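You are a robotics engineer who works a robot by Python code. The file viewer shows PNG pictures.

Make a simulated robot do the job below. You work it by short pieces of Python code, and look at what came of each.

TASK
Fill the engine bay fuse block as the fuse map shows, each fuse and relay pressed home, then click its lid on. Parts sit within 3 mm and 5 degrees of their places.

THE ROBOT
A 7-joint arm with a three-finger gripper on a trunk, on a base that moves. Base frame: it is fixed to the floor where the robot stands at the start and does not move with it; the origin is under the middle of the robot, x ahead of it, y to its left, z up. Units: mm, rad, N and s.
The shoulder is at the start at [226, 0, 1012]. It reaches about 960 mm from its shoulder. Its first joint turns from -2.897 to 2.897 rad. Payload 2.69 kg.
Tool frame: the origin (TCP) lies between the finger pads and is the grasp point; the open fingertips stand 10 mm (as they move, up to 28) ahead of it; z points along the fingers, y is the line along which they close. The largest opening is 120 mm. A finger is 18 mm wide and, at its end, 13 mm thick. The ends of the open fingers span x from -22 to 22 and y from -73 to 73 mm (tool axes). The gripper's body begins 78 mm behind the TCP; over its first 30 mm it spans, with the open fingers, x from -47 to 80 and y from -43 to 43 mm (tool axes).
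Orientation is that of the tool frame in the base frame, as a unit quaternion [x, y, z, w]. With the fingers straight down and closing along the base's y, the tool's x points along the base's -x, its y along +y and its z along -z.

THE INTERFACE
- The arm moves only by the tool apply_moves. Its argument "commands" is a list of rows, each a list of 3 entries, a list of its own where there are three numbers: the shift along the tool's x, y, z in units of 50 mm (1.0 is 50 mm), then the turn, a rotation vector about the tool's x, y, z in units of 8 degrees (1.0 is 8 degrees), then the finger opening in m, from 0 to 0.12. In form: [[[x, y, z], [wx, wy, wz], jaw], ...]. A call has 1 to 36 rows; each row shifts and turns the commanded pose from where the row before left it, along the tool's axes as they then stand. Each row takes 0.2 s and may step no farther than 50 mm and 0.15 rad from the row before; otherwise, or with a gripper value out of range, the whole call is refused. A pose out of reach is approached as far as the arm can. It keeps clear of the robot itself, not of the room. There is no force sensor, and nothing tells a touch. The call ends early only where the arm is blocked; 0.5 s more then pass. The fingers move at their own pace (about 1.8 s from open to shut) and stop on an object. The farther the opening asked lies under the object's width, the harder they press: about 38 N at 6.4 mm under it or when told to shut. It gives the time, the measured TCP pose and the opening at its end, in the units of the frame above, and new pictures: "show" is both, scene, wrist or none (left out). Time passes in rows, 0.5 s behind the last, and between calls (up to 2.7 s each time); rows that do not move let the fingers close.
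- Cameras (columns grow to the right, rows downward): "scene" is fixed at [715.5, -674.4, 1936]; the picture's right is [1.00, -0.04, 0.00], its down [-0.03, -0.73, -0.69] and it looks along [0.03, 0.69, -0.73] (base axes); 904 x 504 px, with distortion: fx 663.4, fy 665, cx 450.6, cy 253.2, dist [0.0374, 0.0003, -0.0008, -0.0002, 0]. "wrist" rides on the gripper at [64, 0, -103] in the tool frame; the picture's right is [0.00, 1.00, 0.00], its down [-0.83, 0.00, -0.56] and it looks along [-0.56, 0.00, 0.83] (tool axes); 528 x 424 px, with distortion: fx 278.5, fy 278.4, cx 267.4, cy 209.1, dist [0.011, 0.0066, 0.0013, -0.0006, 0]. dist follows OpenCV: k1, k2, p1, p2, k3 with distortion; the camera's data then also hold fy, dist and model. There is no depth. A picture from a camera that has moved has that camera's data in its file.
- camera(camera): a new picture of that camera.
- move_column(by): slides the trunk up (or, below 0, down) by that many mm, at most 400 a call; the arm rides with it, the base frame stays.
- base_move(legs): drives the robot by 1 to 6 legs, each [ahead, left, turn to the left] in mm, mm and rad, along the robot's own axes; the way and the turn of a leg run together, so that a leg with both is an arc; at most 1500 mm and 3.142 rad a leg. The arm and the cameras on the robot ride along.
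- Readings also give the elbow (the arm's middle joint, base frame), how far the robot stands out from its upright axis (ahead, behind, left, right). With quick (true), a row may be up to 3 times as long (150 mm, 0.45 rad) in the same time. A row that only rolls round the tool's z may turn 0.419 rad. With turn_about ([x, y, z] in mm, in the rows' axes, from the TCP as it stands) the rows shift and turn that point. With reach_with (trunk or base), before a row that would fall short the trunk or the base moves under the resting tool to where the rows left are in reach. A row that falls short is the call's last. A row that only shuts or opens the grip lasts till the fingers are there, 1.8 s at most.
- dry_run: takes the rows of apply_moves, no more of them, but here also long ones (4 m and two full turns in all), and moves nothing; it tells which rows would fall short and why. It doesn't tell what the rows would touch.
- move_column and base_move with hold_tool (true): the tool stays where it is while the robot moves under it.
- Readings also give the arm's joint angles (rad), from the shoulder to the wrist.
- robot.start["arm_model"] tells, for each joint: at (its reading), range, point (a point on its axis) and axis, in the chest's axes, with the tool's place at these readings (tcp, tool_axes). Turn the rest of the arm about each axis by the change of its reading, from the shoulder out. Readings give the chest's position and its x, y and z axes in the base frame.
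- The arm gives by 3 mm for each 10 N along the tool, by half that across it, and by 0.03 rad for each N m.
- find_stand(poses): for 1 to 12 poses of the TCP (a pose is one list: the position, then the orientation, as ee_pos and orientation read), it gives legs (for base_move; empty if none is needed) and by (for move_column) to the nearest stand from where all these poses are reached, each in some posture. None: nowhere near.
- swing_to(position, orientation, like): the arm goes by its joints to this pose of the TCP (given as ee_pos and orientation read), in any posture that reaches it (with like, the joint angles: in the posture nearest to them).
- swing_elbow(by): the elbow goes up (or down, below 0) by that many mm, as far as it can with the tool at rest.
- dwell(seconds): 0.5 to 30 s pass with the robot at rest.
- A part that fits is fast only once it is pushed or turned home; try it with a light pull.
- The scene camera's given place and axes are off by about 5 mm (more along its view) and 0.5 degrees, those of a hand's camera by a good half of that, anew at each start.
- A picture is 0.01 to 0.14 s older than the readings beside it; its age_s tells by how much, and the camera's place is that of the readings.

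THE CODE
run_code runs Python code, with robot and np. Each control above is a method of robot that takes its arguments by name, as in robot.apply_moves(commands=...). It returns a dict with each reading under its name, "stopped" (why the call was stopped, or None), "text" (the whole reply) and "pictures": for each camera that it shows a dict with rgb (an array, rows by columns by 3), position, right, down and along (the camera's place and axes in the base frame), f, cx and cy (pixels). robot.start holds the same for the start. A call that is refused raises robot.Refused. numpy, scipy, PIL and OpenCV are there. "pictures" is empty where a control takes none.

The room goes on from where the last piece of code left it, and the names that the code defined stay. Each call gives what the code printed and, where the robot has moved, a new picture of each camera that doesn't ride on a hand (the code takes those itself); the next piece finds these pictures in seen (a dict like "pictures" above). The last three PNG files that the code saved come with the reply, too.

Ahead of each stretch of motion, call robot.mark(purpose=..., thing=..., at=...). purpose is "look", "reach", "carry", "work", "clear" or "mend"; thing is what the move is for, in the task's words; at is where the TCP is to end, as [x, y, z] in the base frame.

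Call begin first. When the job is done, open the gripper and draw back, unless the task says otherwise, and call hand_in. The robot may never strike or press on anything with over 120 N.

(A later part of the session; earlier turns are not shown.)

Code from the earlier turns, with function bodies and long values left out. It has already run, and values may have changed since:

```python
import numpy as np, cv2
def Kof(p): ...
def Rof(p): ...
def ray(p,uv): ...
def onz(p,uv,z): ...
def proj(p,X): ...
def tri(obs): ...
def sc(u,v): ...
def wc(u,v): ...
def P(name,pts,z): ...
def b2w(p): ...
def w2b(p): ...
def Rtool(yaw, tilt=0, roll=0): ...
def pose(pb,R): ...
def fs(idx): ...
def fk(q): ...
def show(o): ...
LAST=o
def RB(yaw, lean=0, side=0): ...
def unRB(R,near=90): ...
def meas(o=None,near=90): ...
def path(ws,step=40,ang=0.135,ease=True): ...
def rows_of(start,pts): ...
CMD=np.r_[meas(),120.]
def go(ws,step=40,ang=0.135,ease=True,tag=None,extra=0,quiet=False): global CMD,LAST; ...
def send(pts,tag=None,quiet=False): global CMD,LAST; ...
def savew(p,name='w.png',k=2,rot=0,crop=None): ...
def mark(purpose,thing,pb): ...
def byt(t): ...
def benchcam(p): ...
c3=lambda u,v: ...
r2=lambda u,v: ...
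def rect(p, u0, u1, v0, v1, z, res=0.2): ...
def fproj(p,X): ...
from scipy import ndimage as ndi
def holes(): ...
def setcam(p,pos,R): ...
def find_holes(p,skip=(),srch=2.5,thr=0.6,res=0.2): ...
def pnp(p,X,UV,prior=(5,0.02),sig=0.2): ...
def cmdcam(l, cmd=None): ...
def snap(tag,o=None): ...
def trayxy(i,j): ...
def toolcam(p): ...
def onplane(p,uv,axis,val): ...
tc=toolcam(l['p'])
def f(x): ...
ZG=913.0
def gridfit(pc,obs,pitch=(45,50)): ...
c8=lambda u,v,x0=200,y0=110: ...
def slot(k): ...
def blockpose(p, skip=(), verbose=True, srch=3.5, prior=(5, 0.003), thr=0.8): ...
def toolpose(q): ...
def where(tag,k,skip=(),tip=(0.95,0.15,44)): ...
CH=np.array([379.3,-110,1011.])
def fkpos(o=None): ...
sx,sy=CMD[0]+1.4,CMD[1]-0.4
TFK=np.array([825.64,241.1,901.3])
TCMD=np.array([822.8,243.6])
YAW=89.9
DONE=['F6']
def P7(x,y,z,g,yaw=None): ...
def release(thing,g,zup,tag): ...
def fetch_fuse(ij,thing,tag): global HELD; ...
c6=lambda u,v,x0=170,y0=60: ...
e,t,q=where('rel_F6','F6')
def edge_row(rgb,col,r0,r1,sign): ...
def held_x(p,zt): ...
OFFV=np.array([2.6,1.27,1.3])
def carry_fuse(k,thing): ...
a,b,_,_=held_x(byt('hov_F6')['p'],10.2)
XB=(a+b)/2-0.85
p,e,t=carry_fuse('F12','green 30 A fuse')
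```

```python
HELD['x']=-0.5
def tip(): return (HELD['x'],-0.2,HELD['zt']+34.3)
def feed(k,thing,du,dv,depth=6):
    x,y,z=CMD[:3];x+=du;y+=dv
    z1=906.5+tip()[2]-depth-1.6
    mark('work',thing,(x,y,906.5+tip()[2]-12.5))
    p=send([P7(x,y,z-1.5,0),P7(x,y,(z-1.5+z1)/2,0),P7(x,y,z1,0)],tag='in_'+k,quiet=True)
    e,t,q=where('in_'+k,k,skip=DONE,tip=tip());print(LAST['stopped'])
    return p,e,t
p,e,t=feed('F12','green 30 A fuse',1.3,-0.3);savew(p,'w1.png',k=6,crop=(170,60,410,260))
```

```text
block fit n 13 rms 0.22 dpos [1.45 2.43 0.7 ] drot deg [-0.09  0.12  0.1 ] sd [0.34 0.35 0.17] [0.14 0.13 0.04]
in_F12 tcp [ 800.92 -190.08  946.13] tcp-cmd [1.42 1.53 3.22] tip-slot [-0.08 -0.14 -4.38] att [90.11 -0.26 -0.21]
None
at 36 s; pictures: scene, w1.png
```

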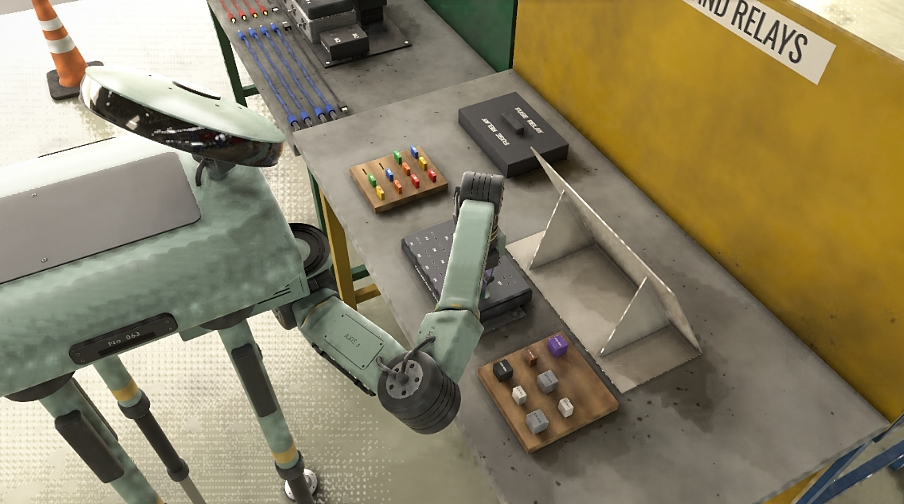

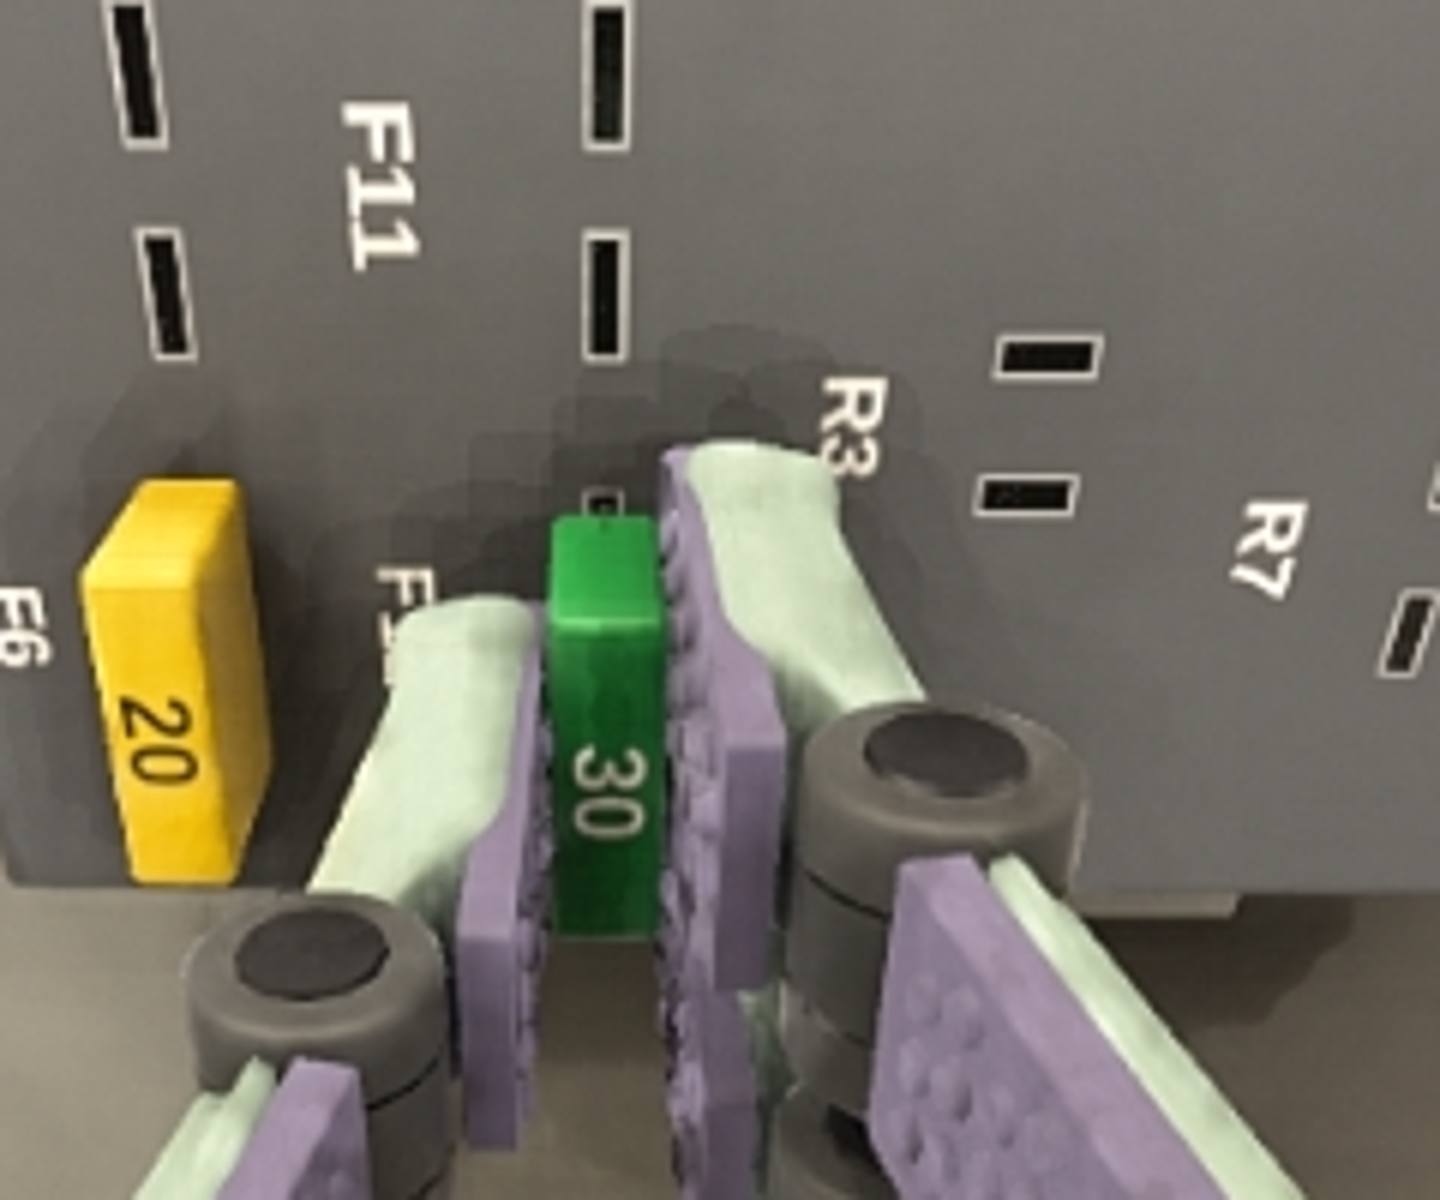

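```python
def press_pull(k,H=21.8,over=7.5,pull=3.6,g=0):
    x,y,z=CMD[:3];yw=CMD[3];zs=906.5+HELD['zt']+H;zn=zs-1.5
    n=max(1,int(round((z-zn)/6)))
    pts=[P7(x,y,zz,g,yw) for zz in np.linspace(z,zn,n+1)[1:]]+[P7(x,y,zn-over*0.65,g,yw),P7(x,y,zn-over,g,yw),P7(x,y,zn-over,g,yw),P7(x,y,zn,g,yw),P7(x,y,zn+pull,g,yw)]
    p=send(pts,tag='pull_'+k,quiet=True)
    e,t,q=where('pull_'+k,k,skip=DONE,tip=tip())
    print(k,'over seat by %.2f'%(t[2]-zs),'pull give %.1f'%(CMD[2]+1.5-t[2]),LAST['stopped'],LAST['grip_width'])
    return p,t[2]-zs
p,dz=press_pull('F12');print(held_x(p,HELD['zt']));savew(p,'w1.png',k=6,crop=(170,60,410,260))
```

```text
block fit n 12 rms 0.07 dpos [-0.93  1.96  0.42] drot deg [-0.13  0.12  0.02] sd [0.33 0.32 0.16] [0.13 0.12 0.04]
pull_F12 tcp [ 800.95 -189.82  937.98] tcp-cmd [ 1.45  1.79 -2.13] tip-slot [ -0.12   0.1  -12.53] att [90.1  -0.35 -0.24]
F12 over seat by -0.03 pull give 3.6 None 9.3
(np.float64(13.73436830937434), np.float64(-13.700818476014675), np.float64(145.5808383233533), np.float64(215.47701149425288))
at 38 s; pictures: scene, w1.png
```

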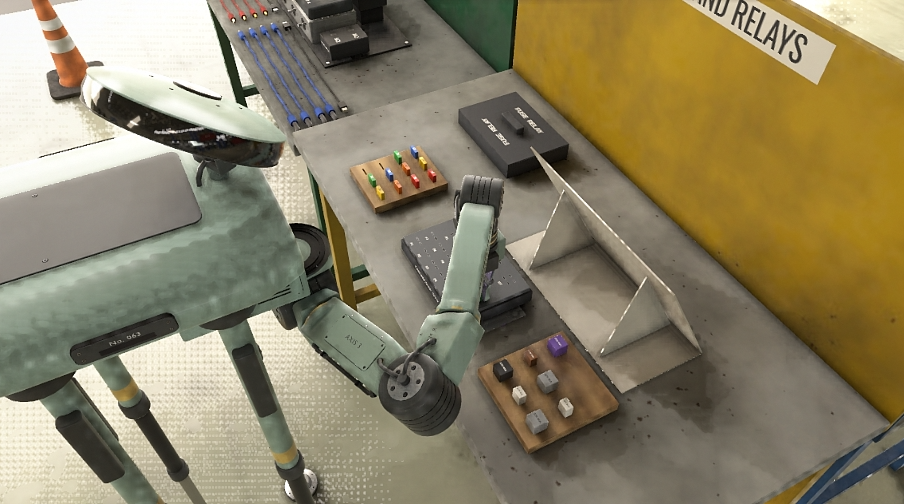

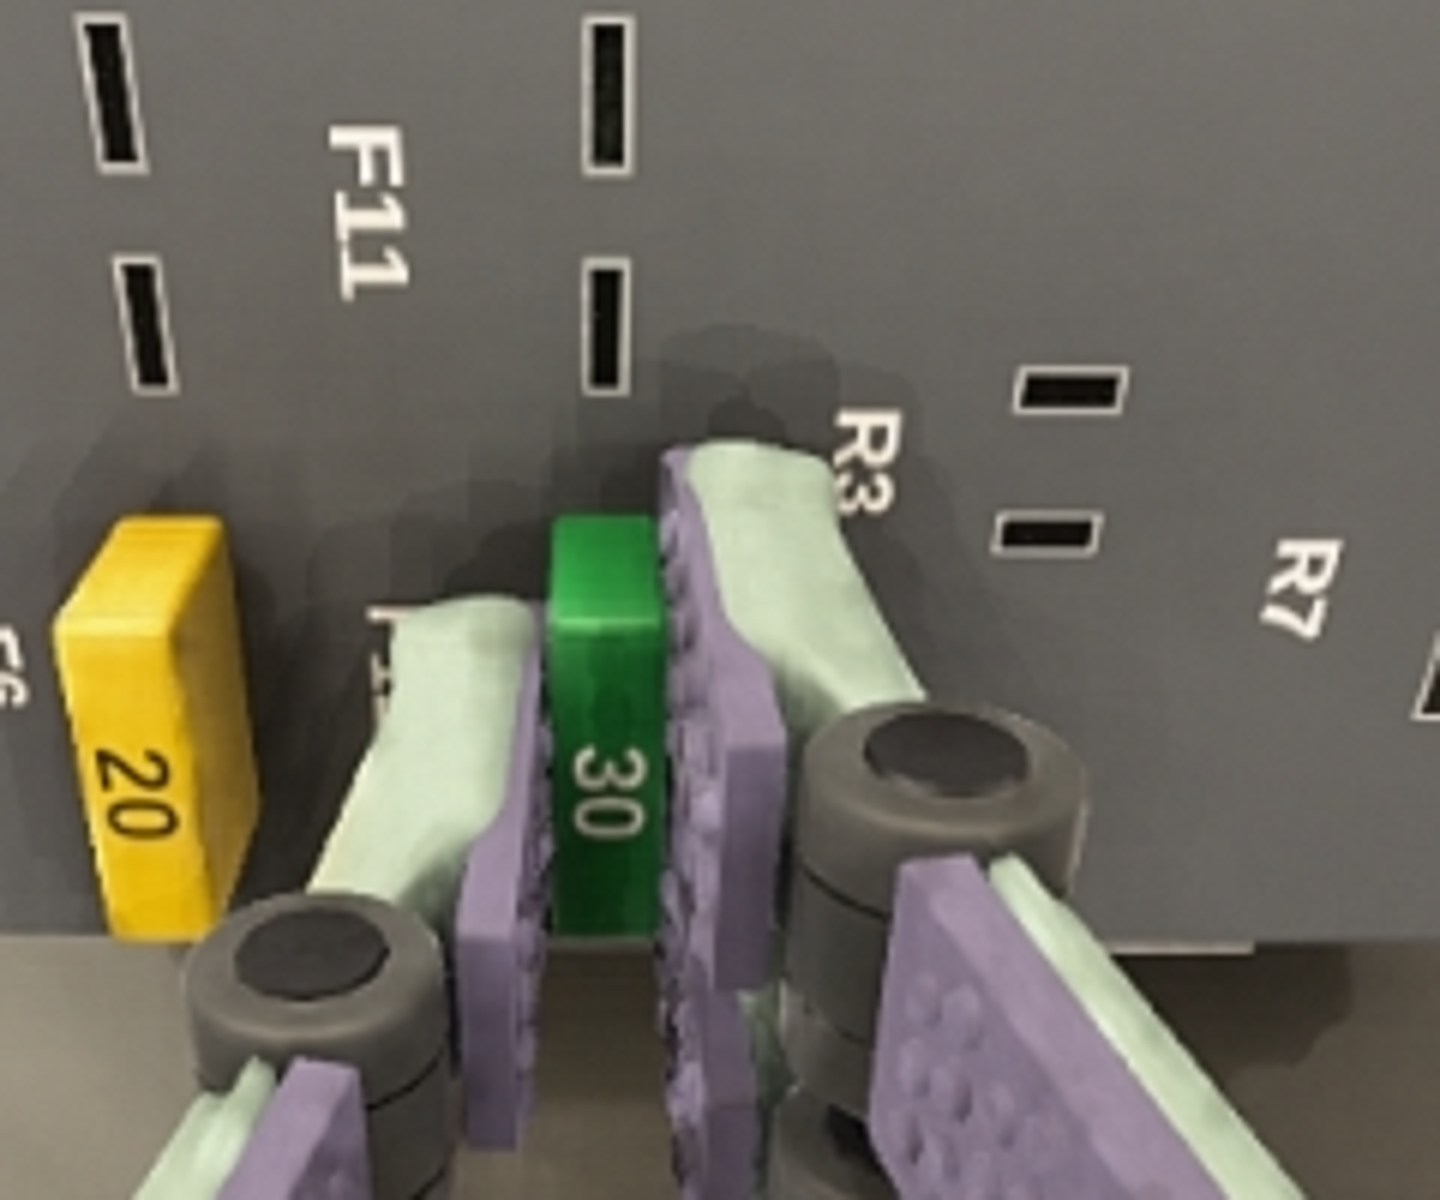

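```python
OFFV=np.array([2.1,1.6,1.5])
def edge_row2(rgb,col,r0,r1):
    im=rgb[r0:r1,col-2:col+3].astype(float).mean(1);im=im/(im.sum(1,keepdims=True)+30)
    d=np.linalg.norm(np.diff(im,axis=0),axis=1);i=d.argmax();lo,hi=max(i-1,0),min(i+2,len(d));w=d[lo:hi]
    return r0+(w*(np.arange(lo,hi)+.5)).sum()/w.sum()
def xpic(p): return onz(tc,[(270.4,edge_row2(p['rgb'],270,136,154))],HELD['zt']+21.8)[0,0]-14.2
def set_fuse(k,thing):
    x,y,z=CMD[:3]
    sx,sy=(slot(k)-OFFV)[:2]-(-0.2,HELD['x'])
    z0=906.5+tip()[2]-OFFV[2]   # blade tips level with the block
    mark('carry',thing,(sx,sy,z0-5))
    a=path([P7(x,y,936,0),P7(x,y-5,956,0),P7(x+(sx-x)*0.08,y-50,975,0),P7(sx-(sx-x)*0.06,sy+40,980,0),P7(sx,sy+2,972,0),P7(sx,sy,964,0)],step=44,ease=False)
    pts=np.r_[[P7(x,y,921,0),P7(x,y,936,0)],a,[P7(sx,sy,z0+8,0),P7(sx,sy,z0+3,0),P7(sx,sy,z0-1,0),P7(sx,sy,z0-5.5,0)]]
    p=send(pts,tag='in_'+k,quiet=True)
    print('x by picture %.2f by joints %.2f'%(xpic(p),HELD['x']),'grip',LAST['grip_width'],LAST['stopped'])
    e,t,q=where('in_'+k,k,skip=DONE,tip=tip())
    return p,e,t
DONE.append('F12')
p=release('green 30 A fuse',24,966,'rel_F12')
p=fetch_fuse((1,2),'orange 40 A fuse','grip_F5');print('x by picture',xpic(p));savew(p,'w2.png',k=4,crop=(170,60,410,260))
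if 8<LAST['grip_width']<10.5:
    p,e,t=set_fuse('F5','orange 40 A fuse');savew(p,'w1.png',k=4,crop=(170,60,410,260))
```

```text
gripped 9.1 None fk-cmd [ 3.8  -1.14 -1.27] fuse-hand [ -0.96  -1.36 -10.43] {'zt': np.float64(10.330851221163948), 'x': np.float64(-1.6581399981950142)}
x by picture -0.7089469611936288
x by picture -0.57 by joints -1.66 grip 9.1 None
 block fit n 18 rms 0.08 dpos [0.36 1.57 1.41] drot deg [-0.15  0.16  0.04] sd [0.25 0.25 0.2 ] [0.09 0.1  0.03]
in_F5 tcp [ 765.14 -150.26  949.44] tcp-cmd [2.44 2.28 5.31] tip-slot [ 0.19  0.45 -1.68] att [90.07 -0.21 -0.3 ]
at 46 s; pictures: scene, w2.png, w1.png
```

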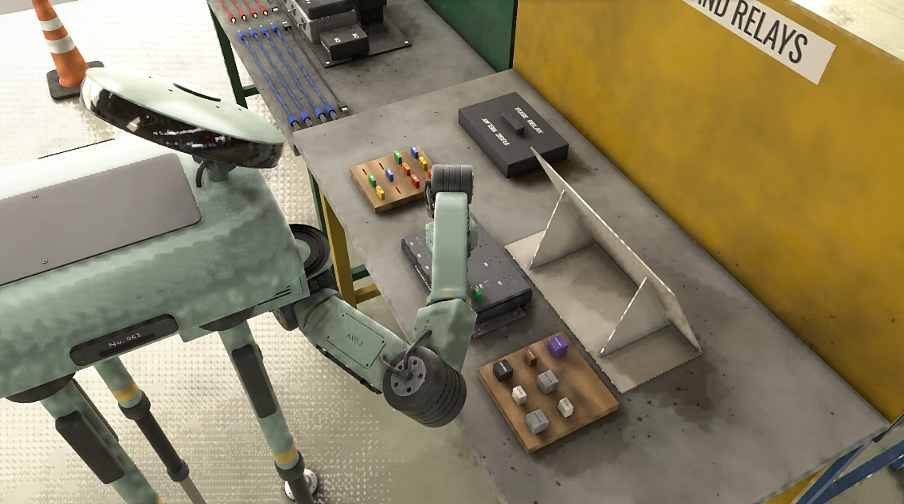

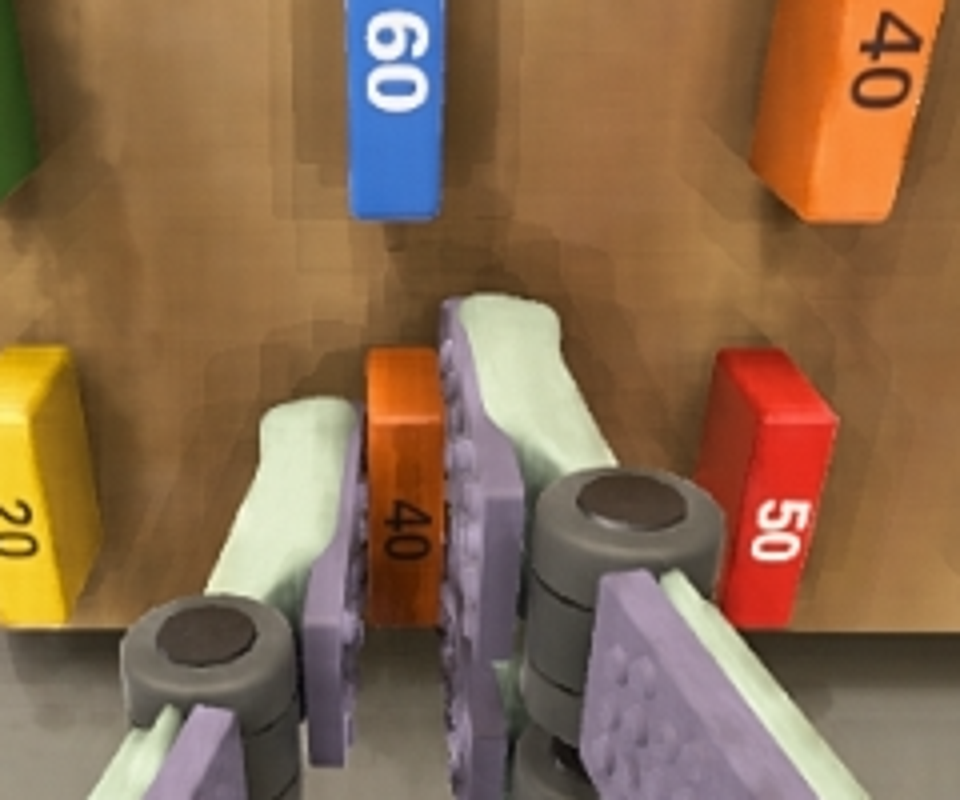

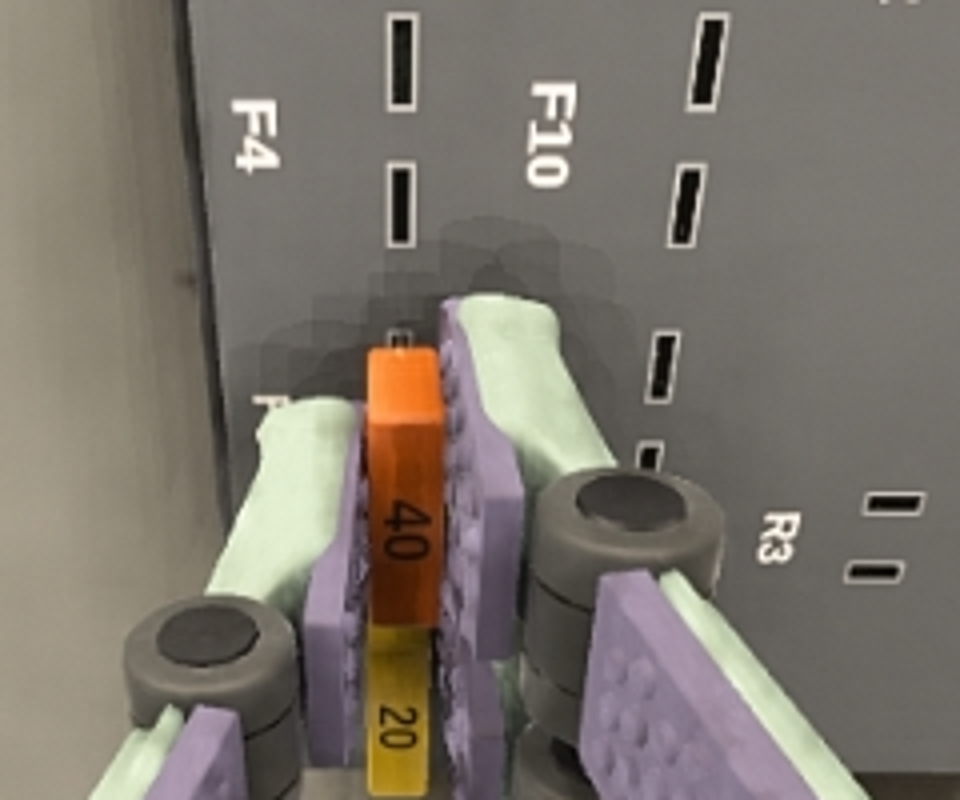

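```python
HELD['x']=xpic(p)
x,y,z=CMD[:3]
mark('work','orange 40 A fuse',(x,y-1.6,938))
p=send([P7(x,y-1.6,z+1.5,0),P7(x,y-1.6,z,0)],tag='in_F5',quiet=True)
e,t,q=where('in_F5','F5',skip=DONE,tip=tip());print(xpic(p));savew(p,'w1.png',k=4,crop=(170,60,410,260))
```

```text
block fit n 18 rms 0.13 dpos [-0.38  2.77  0.22] drot deg [-0.3   0.2  -0.05] sd [0.27 0.28 0.22] [0.1  0.11 0.03]
in_F5 tcp [ 765.19 -151.33  947.95] tcp-cmd [2.49 2.82 3.82] tip-slot [ 0.19  0.61 -3.18] att [90.14 -0.25 -0.13]
-0.6259016104910877
at 47 s; pictures: scene, w1.png
```

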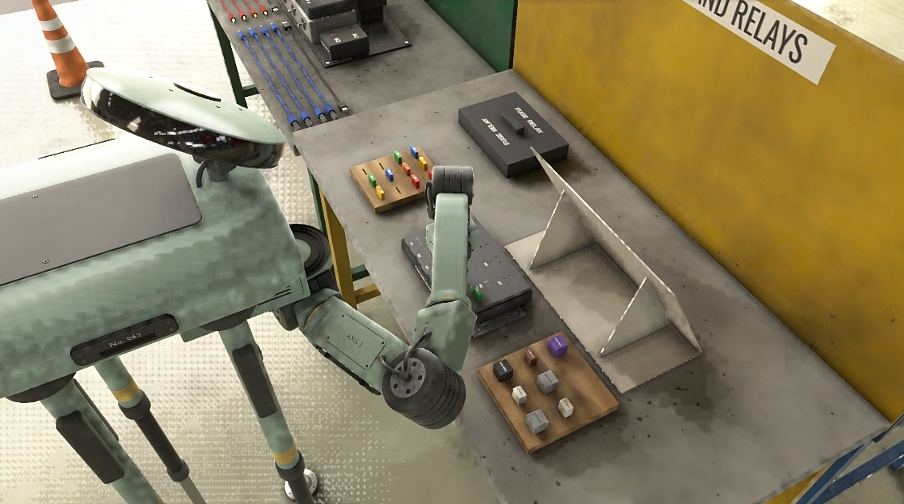

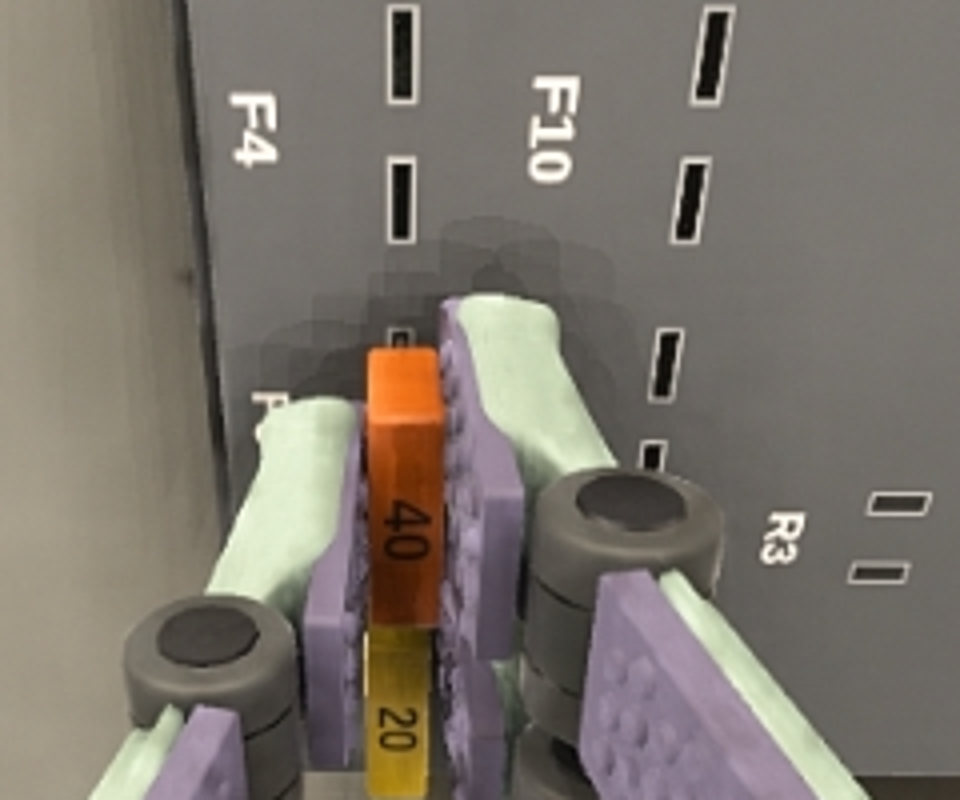

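```python
def press_pull(k,H=21.8,over=7.5,pull=3.6,g=0,du=0,dv=0):
    x,y,z=CMD[:3];x+=du;y+=dv;yw=CMD[3];zs=906.5+HELD['zt']+H;zn=zs-1.5
    n=max(1,int(round((z-zn)/6)))
    pts=[P7(x,y,zz,g,yw) for zz in np.linspace(z,zn,n+1)[1:]]+[P7(x,y,zn-over*0.65,g,yw),P7(x,y,zn-over,g,yw),P7(x,y,zn-over,g,yw),P7(x,y,zn,g,yw),P7(x,y,zn+pull,g,yw)]
    p=send(pts,tag='pull_'+k,quiet=True)
    e,t,q=where('pull_'+k,k,skip=DONE,tip=tip())
    print(k,'over seat by %.2f'%(t[2]-zs),'pull give %.1f'%(CMD[2]+1.5-t[2]),LAST['stopped'],LAST['grip_width'])
    return p,t[2]-zs
p,dz=press_pull('F5',dv=-0.4);print(xpic(p));savew(p,'w1.png',k=4,crop=(170,60,410,260))
```

```text
block fit n 17 rms 0.11 dpos [0.55 2.23 0.16] drot deg [-0.2   0.19  0.04] sd [0.25 0.24 0.19] [0.09 0.11 0.03]
pull_F5 tcp [ 765.17 -151.23  939.24] tcp-cmd [ 2.47  3.31 -1.49] tip-slot [ -0.     0.67 -11.89] att [90.13 -0.47 -0.17]
F5 over seat by 0.61 pull give 3.0 None 9.1
-0.6345776201453823
at 48 s; pictures: scene, w1.png
```

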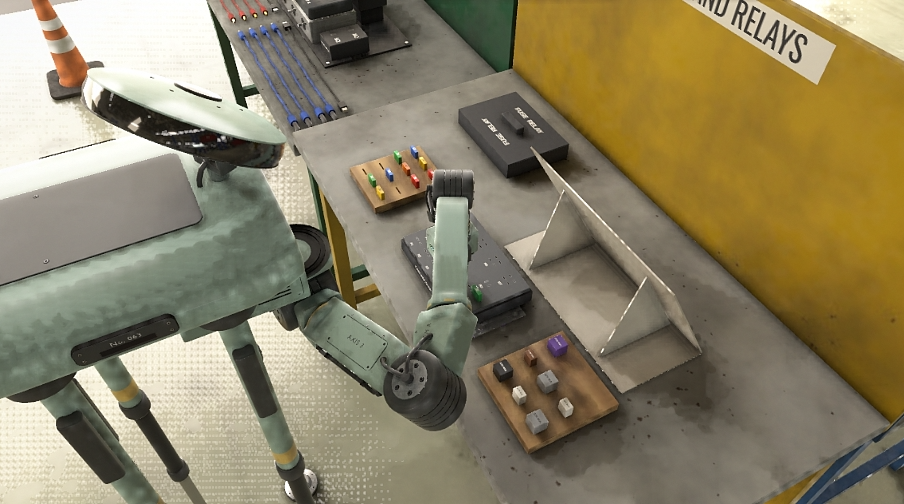

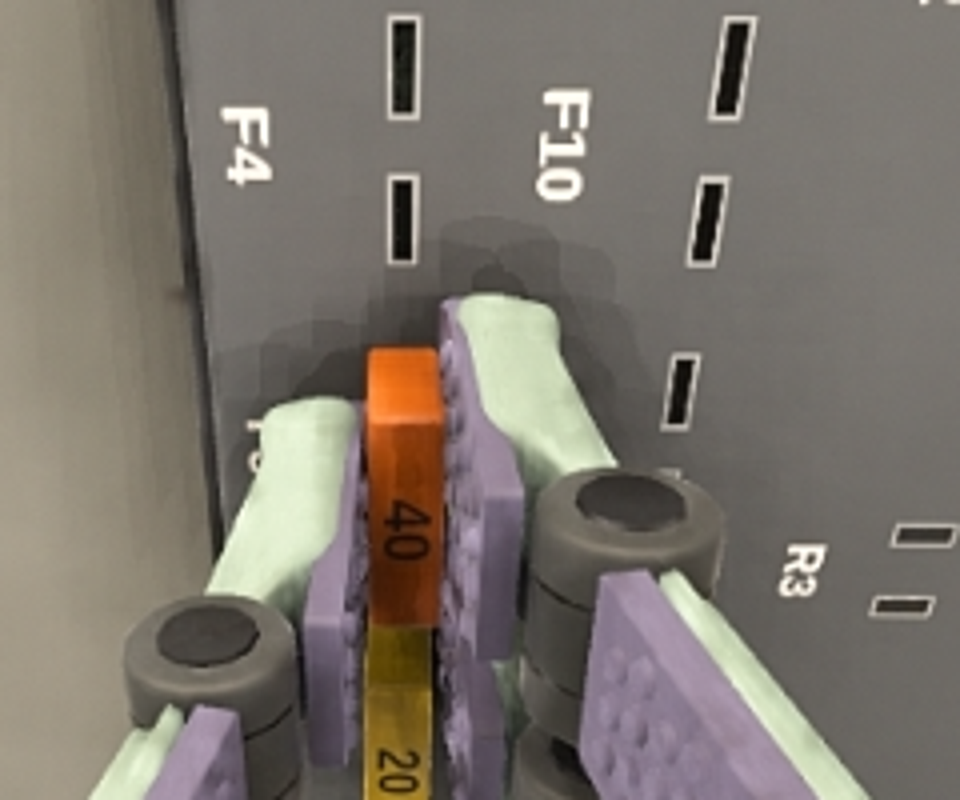

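```python
def line_edge(q,P0,P1,n=81):
    # strongest colour edge between two 3D points; returns the 3D point there
    ts=np.linspace(0,1,n);vals=0
    for du in(-2,-1,0,1,2):
        X=np.outer(1-ts,P0)+np.outer(ts,P1)+(du,0,0);w=fproj(q,X).astype(np.float32)
        vals=vals+cv2.remap(q['rgb'].astype(np.float32),w[None,:,0],w[None,:,1],cv2.INTER_LINEAR)[0]/5
    d=ndi.gaussian_filter1d(np.linalg.norm(np.gradient(vals,axis=0),axis=1),3);i=d.argmax()
    return (1-ts[i])*np.array(P0)+ts[i]*np.array(P1)
def seated(q,k,L=28.2,H=21.8):
    s=slot(k)
    a=line_edge(q,s+(0,L/2+2.5,0),s+(0,L/2-2.5,0))-s;b=line_edge(q,s+(0,-L/2+2.5,H),s+(0,-L/2-2.5,H))-s
    print(k,'near foot %.2f far top %.2f (home: +-%.1f)'%(a[1],b[1],L/2))
for k in('F6','F12'):
    e,t,q=where('rel_'+k,k,skip=DONE);seated(q,k)
DONE.append('F5')
p=release('orange 40 A fuse',24,966,'rel_F5');e,t,q=where('rel_F5','F5',skip=DONE);seated(q,'F5');savew(p,'w1.png',k=4,crop=(170,60,410,300))
for k in('F6','F12','F5'):
    l=byt('pull_'+k);print(k,fk(np.array(l['q']))[0]+CH-slot(k))
p=fetch_fuse((3,0),'blue 60 A fuse','grip_F11');print('x by picture',xpic(p));savew(p,'w2.png',k=4,crop=(170,60,410,260))
```

```text
block fit n 13 rms 0.12 dpos [ 0.3   1.92 -0.1 ] drot deg [-0.04  0.27 -0.01] sd [0.43 0.42 0.34] [0.14 0.16 0.04]
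rel_F6 tcp [ 763.94 -190.23  968.43] tcp-cmd [2.12 2.55 2.43] tip-slot [-0.48  1.23 17.93] att [90.12  0.04 -0.11]
F6 near foot 14.16 far top -14.10 (home: +-14.1)
 block fit n 14 rms 0.11 dpos [0.39 1.84 1.14] drot deg [-0.05  0.22 -0.  ] sd [0.48 0.41 0.19] [0.14 0.16 0.04]
rel_F12 tcp [ 801.48 -189.75  968.32] tcp-cmd [1.98 1.86 2.32] tip-slot [ 0.88  1.68 17.81] att [90.1  -0.19 -0.16]
F12 near foot 14.60 far top -13.66 (home: +-14.1)
 block fit n 18 rms 0.14 dpos [0.45 2.36 0.25] drot deg [-0.14  0.12  0.08] sd [0.34 0.33 0.26] [0.11 0.12 0.03]
rel_F5 tcp [ 765.53 -151.82  968.02] tcp-cmd [2.83 2.72 2.02] tip-slot [ 1.06  1.42 17.52] att [90.15 -0.03 -0.41]
F5 near foot 13.85 far top -13.79 (home: +-14.1)
F6 [-1.73 -4.56 31.05]
F12 [-0.84 -3.05 30.11]
F5 [-1.25 -2.04 32.53]
gripped 9.1 None fk-cmd [ 2.71 -2.05  0.97] fuse-hand [  0.13  -0.45 -12.67] {'zt': np.float64(12.565671503222712), 'x': np.float64(-0.7481346402117197)}
x by picture -1.469719166708149
at 54 s; pictures: scene, w1.png, w2.png
```

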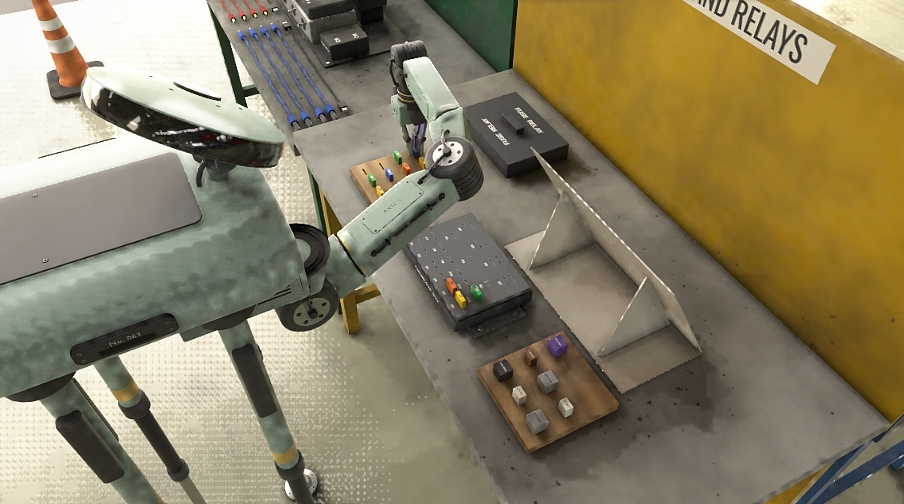

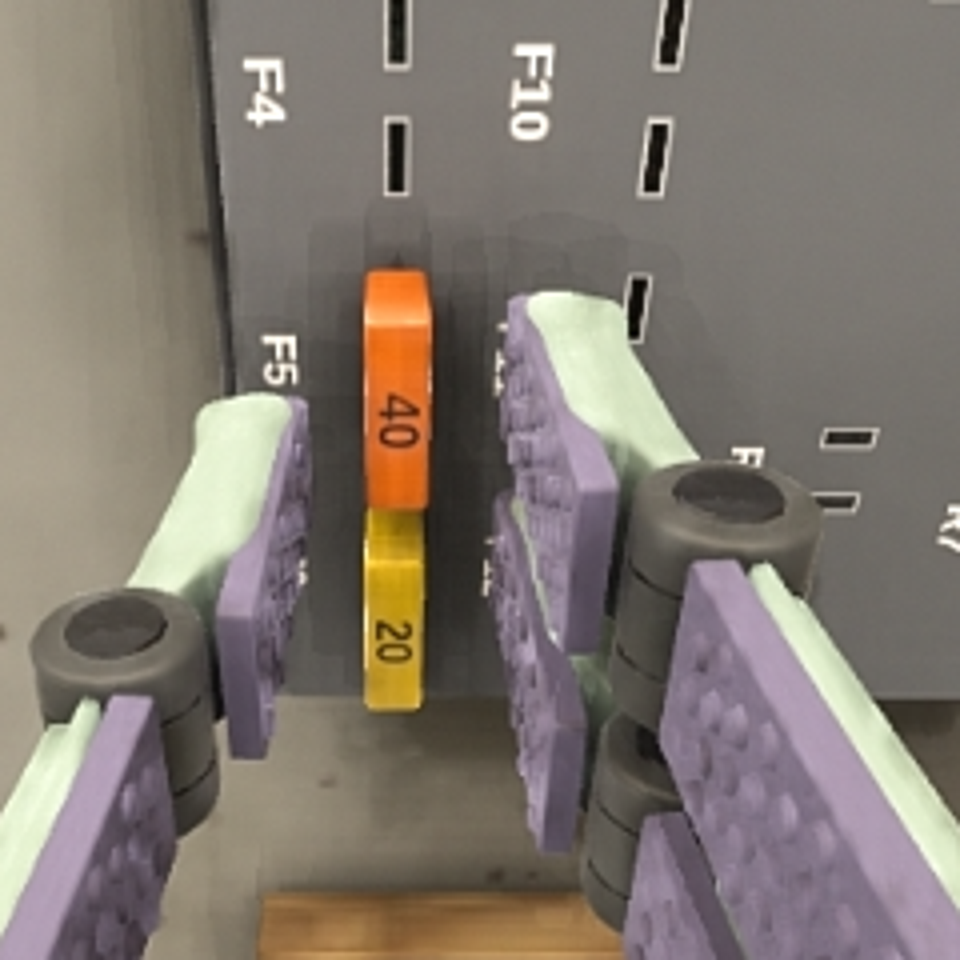

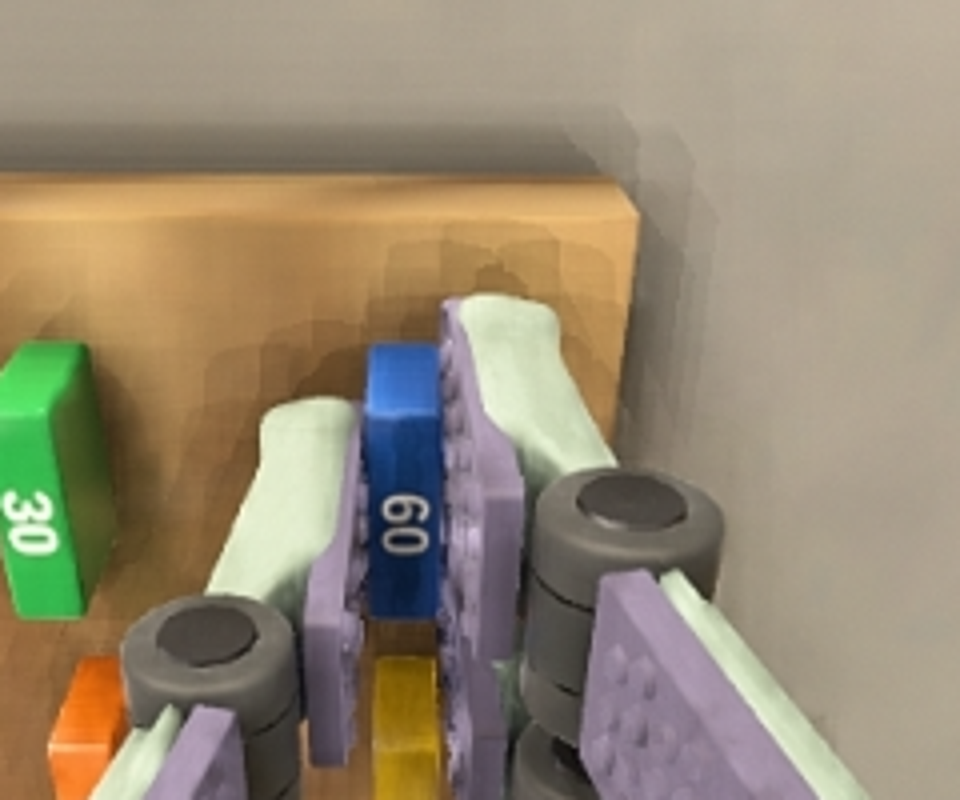

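```python
OFFV=np.array([2.1,2.1,1.8])
HELD['x']=(HELD['x']+xpic(p))/2
p,e,t=set_fuse('F11','blue 60 A fuse');savew(p,'w1.png',k=4,crop=(170,60,410,260))
```

```text
x by picture -0.95 by joints -1.11 grip 9.1 None
 block fit n 16 rms 0.13 dpos [-0.4   2.46  0.39] drot deg [-0.05  0.11 -0.04] sd [0.32 0.28 0.15] [0.11 0.12 0.03]
in_F11 tcp [ 800.56 -150.8   949.1 ] tcp-cmd [1.86 2.79 3.04] tip-slot [-0.23  0.39 -4.25] att [90.1   0.01 -0.36]
at 58 s; pictures: scene, w1.png
```

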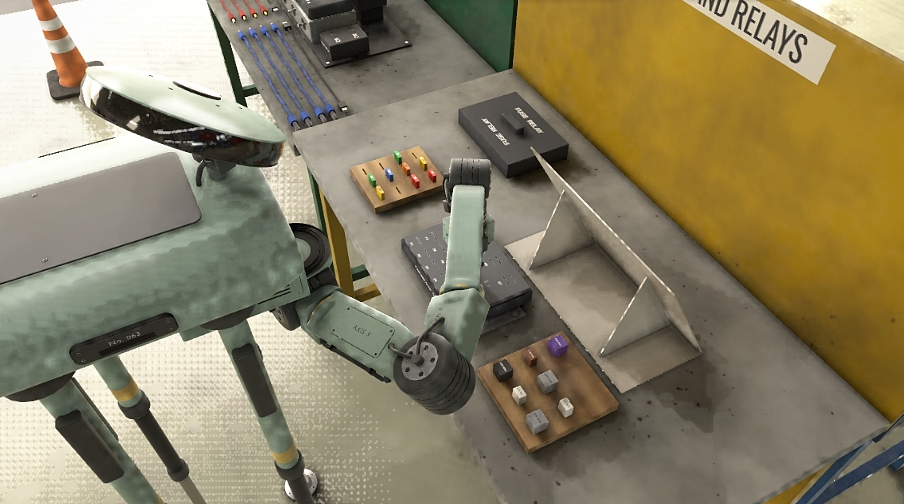

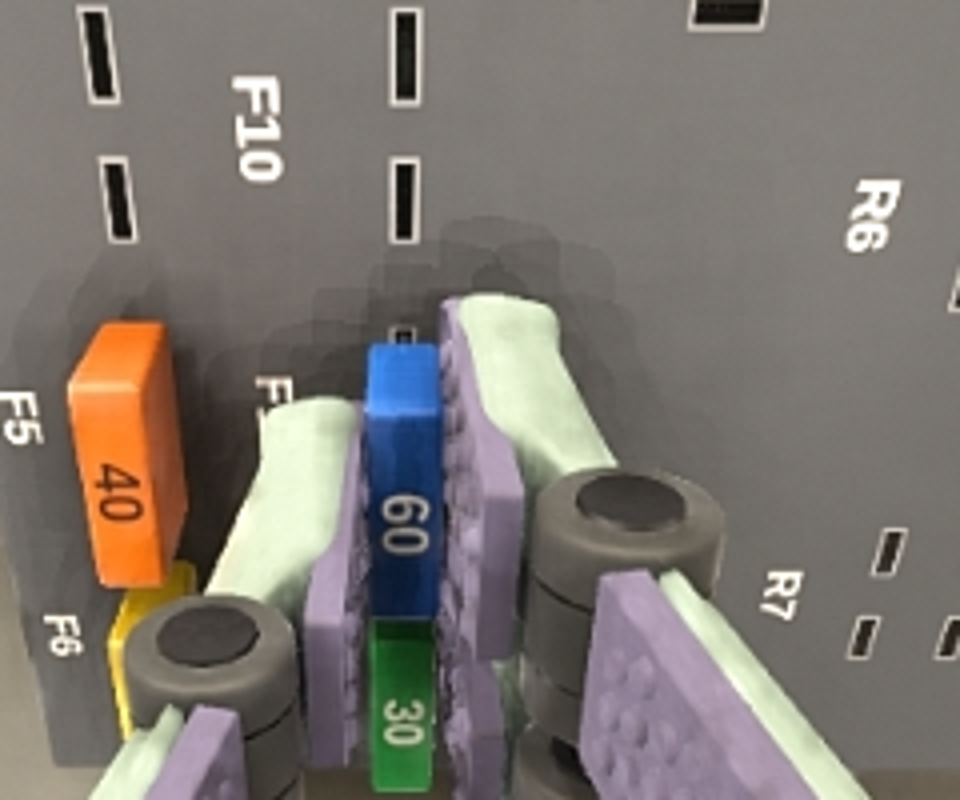

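```python
def finish(k,thing):
    mark('work',thing,(CMD[0],CMD[1],906.5+HELD['zt']+21.8))
    p,dz=press_pull(k,over=8,pull=3.3)
    if abs(dz)>1.2 or LAST['stopped']: savew(p,'w1.png',k=4,crop=(170,60,410,260));print('NOT HOME',k);return False
    DONE.append(k)
    p=release(thing,24,CMD[2]+25,'rel_'+k)
    e,t,q=where('rel_'+k,k,skip=DONE);seated(q,k);savew(p,'w_rel.png',k=3,crop=(120,40,460,330))
    return True
def start(k,ij,thing):
    p=fetch_fuse(ij,thing,'grip_'+k);xp=xpic(p);print('x by picture %.2f'%xp)
    if not(8<LAST['grip_width']<10.5) or abs(xp-HELD['x'])>2 or LAST['stopped']:
        savew(p,'w1.png',k=4,crop=(170,60,410,260));print('ODD GRIP');return False
    HELD['x']=(HELD['x']+xp)/2
    p,e,t=set_fuse(k,thing);savew(p,'w_in.png',k=3,crop=(120,40,460,330))
    return e[2]<-2.6 and abs(e[0])<0.8 and abs(e[1])<1.0 and not LAST['stopped']
OFFV=np.array([2.1,2.4,1.8])
ok=finish('F11','blue 60 A fuse') and start('F4',(0,1),'green 30 A fuse');print(ok)
```

```text
block fit n 16 rms 0.12 dpos [-0.47  1.9   0.64] drot deg [-0.09  0.21 -0.02] sd [0.3  0.26 0.14] [0.1  0.12 0.03]
pull_F11 tcp [ 800.78 -151.15  940.71] tcp-cmd [ 2.08  2.44 -1.96] tip-slot [ -0.25   0.07 -12.65] att [90.09 -0.29 -0.33]
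F11 over seat by -0.16 pull give 3.5 None 9.1
 block fit n 15 rms 0.11 dpos [-0.09  1.57 -0.72] drot deg [-0.03  0.06 -0.02] sd [0.38 0.36 0.17] [0.12 0.12 0.03]
rel_F11 tcp [ 802.02 -151.46  968.73] tcp-cmd [3.32 2.13 1.07] tip-slot [ 1.63  1.78 18.23] att [90.14  0.07 -0.4 ]
F11 near foot 13.91 far top -13.85 (home: +-14.1)
gripped 9.4 None fk-cmd [ 2.24 -1.27  1.15] fuse-hand [  0.6   -1.23 -12.85] {'zt': np.float64(12.746489248782632), 'x': np.float64(-1.5317700241771093)}
x by picture -1.53
x by picture -1.04 by joints -1.53 grip 9.4 None
 block fit n 19 rms 0.10 dpos [0.05 1.09 0.66] drot deg [-0.16  0.17  0.02] sd [0.27 0.21 0.23] [0.08 0.11 0.03]
in_F4 tcp [ 764.89 -113.12  949.36] tcp-cmd [2.19 2.35 3.11] tip-slot [-0.13 -0.33 -4.18] att [90.08 -0.27 -0.35]
True
at 68 s; pictures: scene, w_rel.png, w_in.png
```

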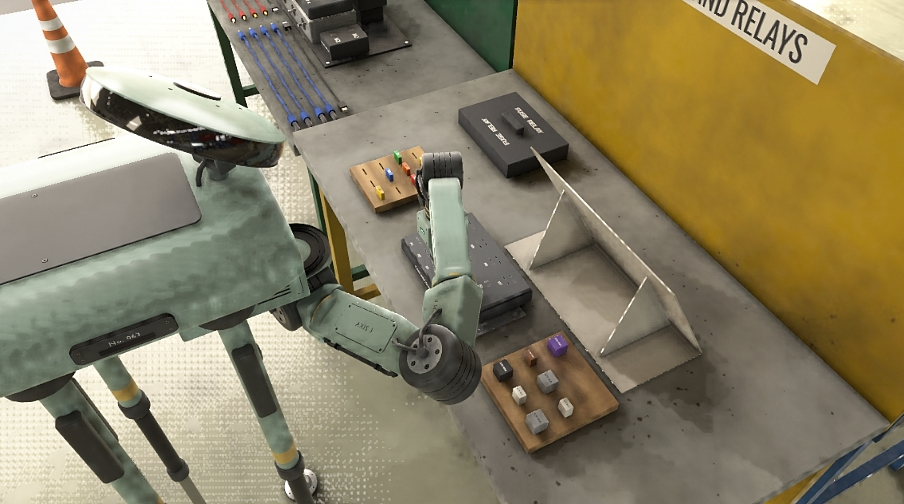

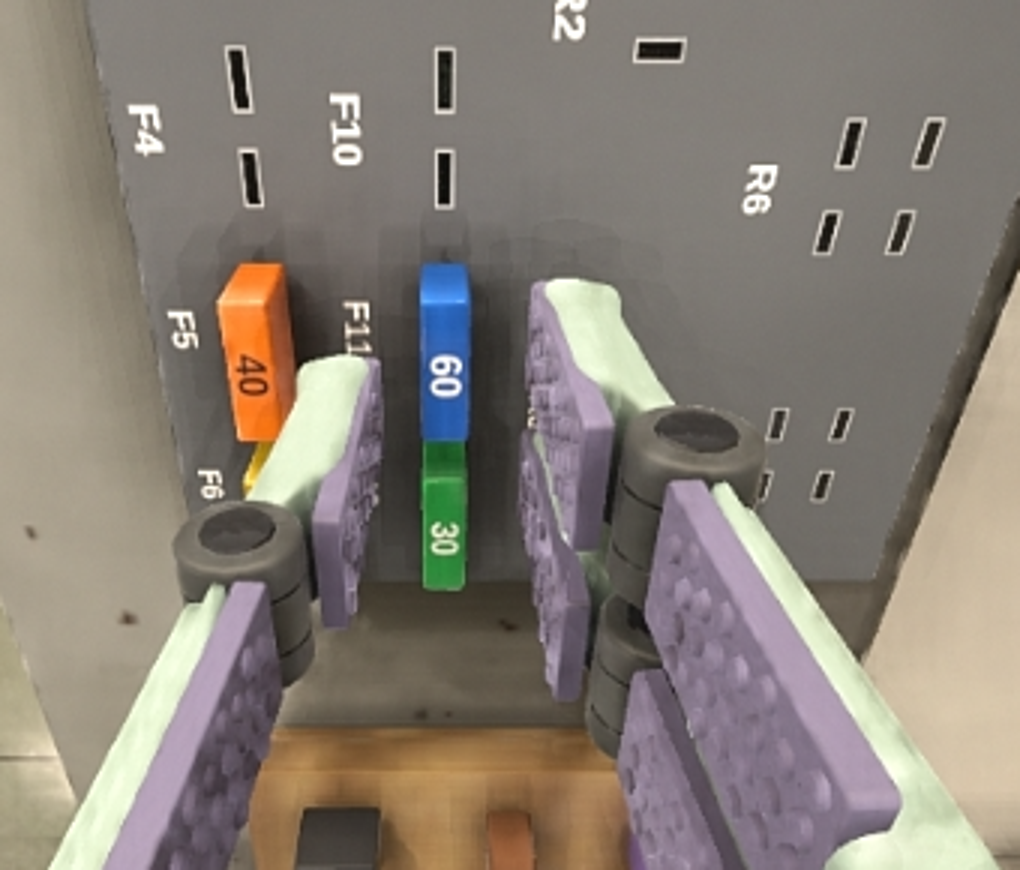

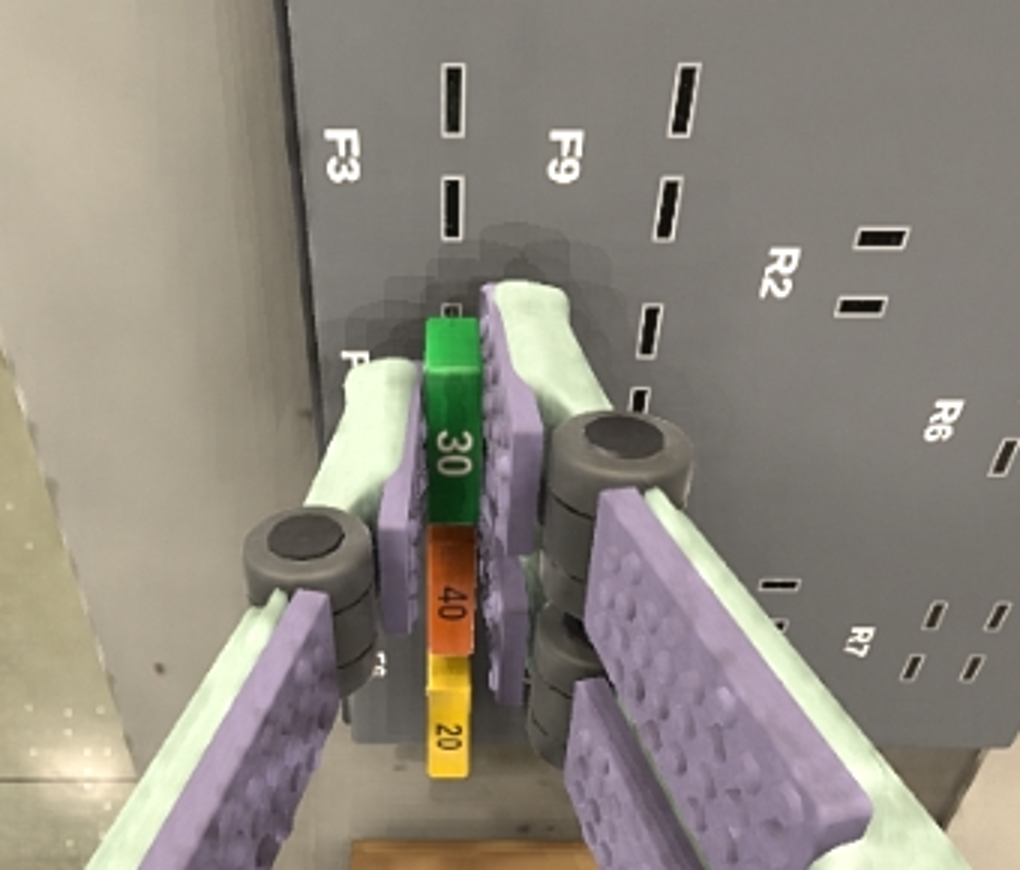

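```python
ZG=912.3
ok=finish('F4','green 30 A fuse') and start('F10',(3,1),'yellow 20 A fuse') and finish('F10','yellow 20 A fuse') and start('F3',(1,1),'blue 60 A fuse');print(ok)
```

```text
block fit n 19 rms 0.11 dpos [0.22 2.1  0.3 ] drot deg [-0.14  0.18  0.11] sd [0.24 0.19 0.22] [0.07 0.11 0.02]
pull_F4 tcp [ 764.88 -113.02  941.68] tcp-cmd [ 2.18  2.45 -1.17] tip-slot [ -0.18  -0.37 -11.85] att [90.08 -0.33 -0.52]
F4 over seat by 0.63 pull give 2.7 None 9.4
 block fit n 20 rms 0.09 dpos [1.07 2.07 0.5 ] drot deg [-0.06  0.19  0.06] sd [0.37 0.21 0.28] [0.06 0.13 0.03]
rel_F4 tcp [ 765.46 -113.66  970.15] tcp-cmd [2.76 1.81 2.3 ] tip-slot [ 1.01  1.86 19.65] att [90.11  0.   -0.04]
F4 near foot 13.66 far top -14.41 (home: +-14.1)
gripped 9.3 None fk-cmd [ 1.96 -1.03 -0.21] fuse-hand [  0.88  -1.47 -10.79] {'zt': np.float64(10.690677236533725), 'x': np.float64(-1.7693607464385253)}
x by picture -1.81
x by picture -0.22 by joints -1.79 grip 9.3 None
 block fit n 17 rms 0.14 dpos [ 0.44  2.86 -0.23] drot deg [-0.19  0.18  0.05] sd [0.36 0.28 0.15] [0.1  0.13 0.04]
in_F10 tcp [ 800.72 -112.99  948.3 ] tcp-cmd [2.02 2.22 4.11] tip-slot [-0.14 -0.2  -3.19] att [90.11 -0.09 -0.02]
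 block fit n 17 rms 0.12 dpos [ 0.76  2.23 -0.29] drot deg [-0.16  0.14 -0.06] sd [0.3  0.23 0.14] [0.09 0.12 0.03]
pull_F10 tcp [ 800.71 -112.82  940.2 ] tcp-cmd [ 2.01  2.39 -0.59] tip-slot [ -0.19  -0.15 -11.29] att [90.03 -0.13 -0.17]
F10 over seat by 1.21 pull give 2.1 None 9.3
NOT HOME F10
False
at 79 s; pictures: scene, w_rel.png, w_in.png, w1.png
```

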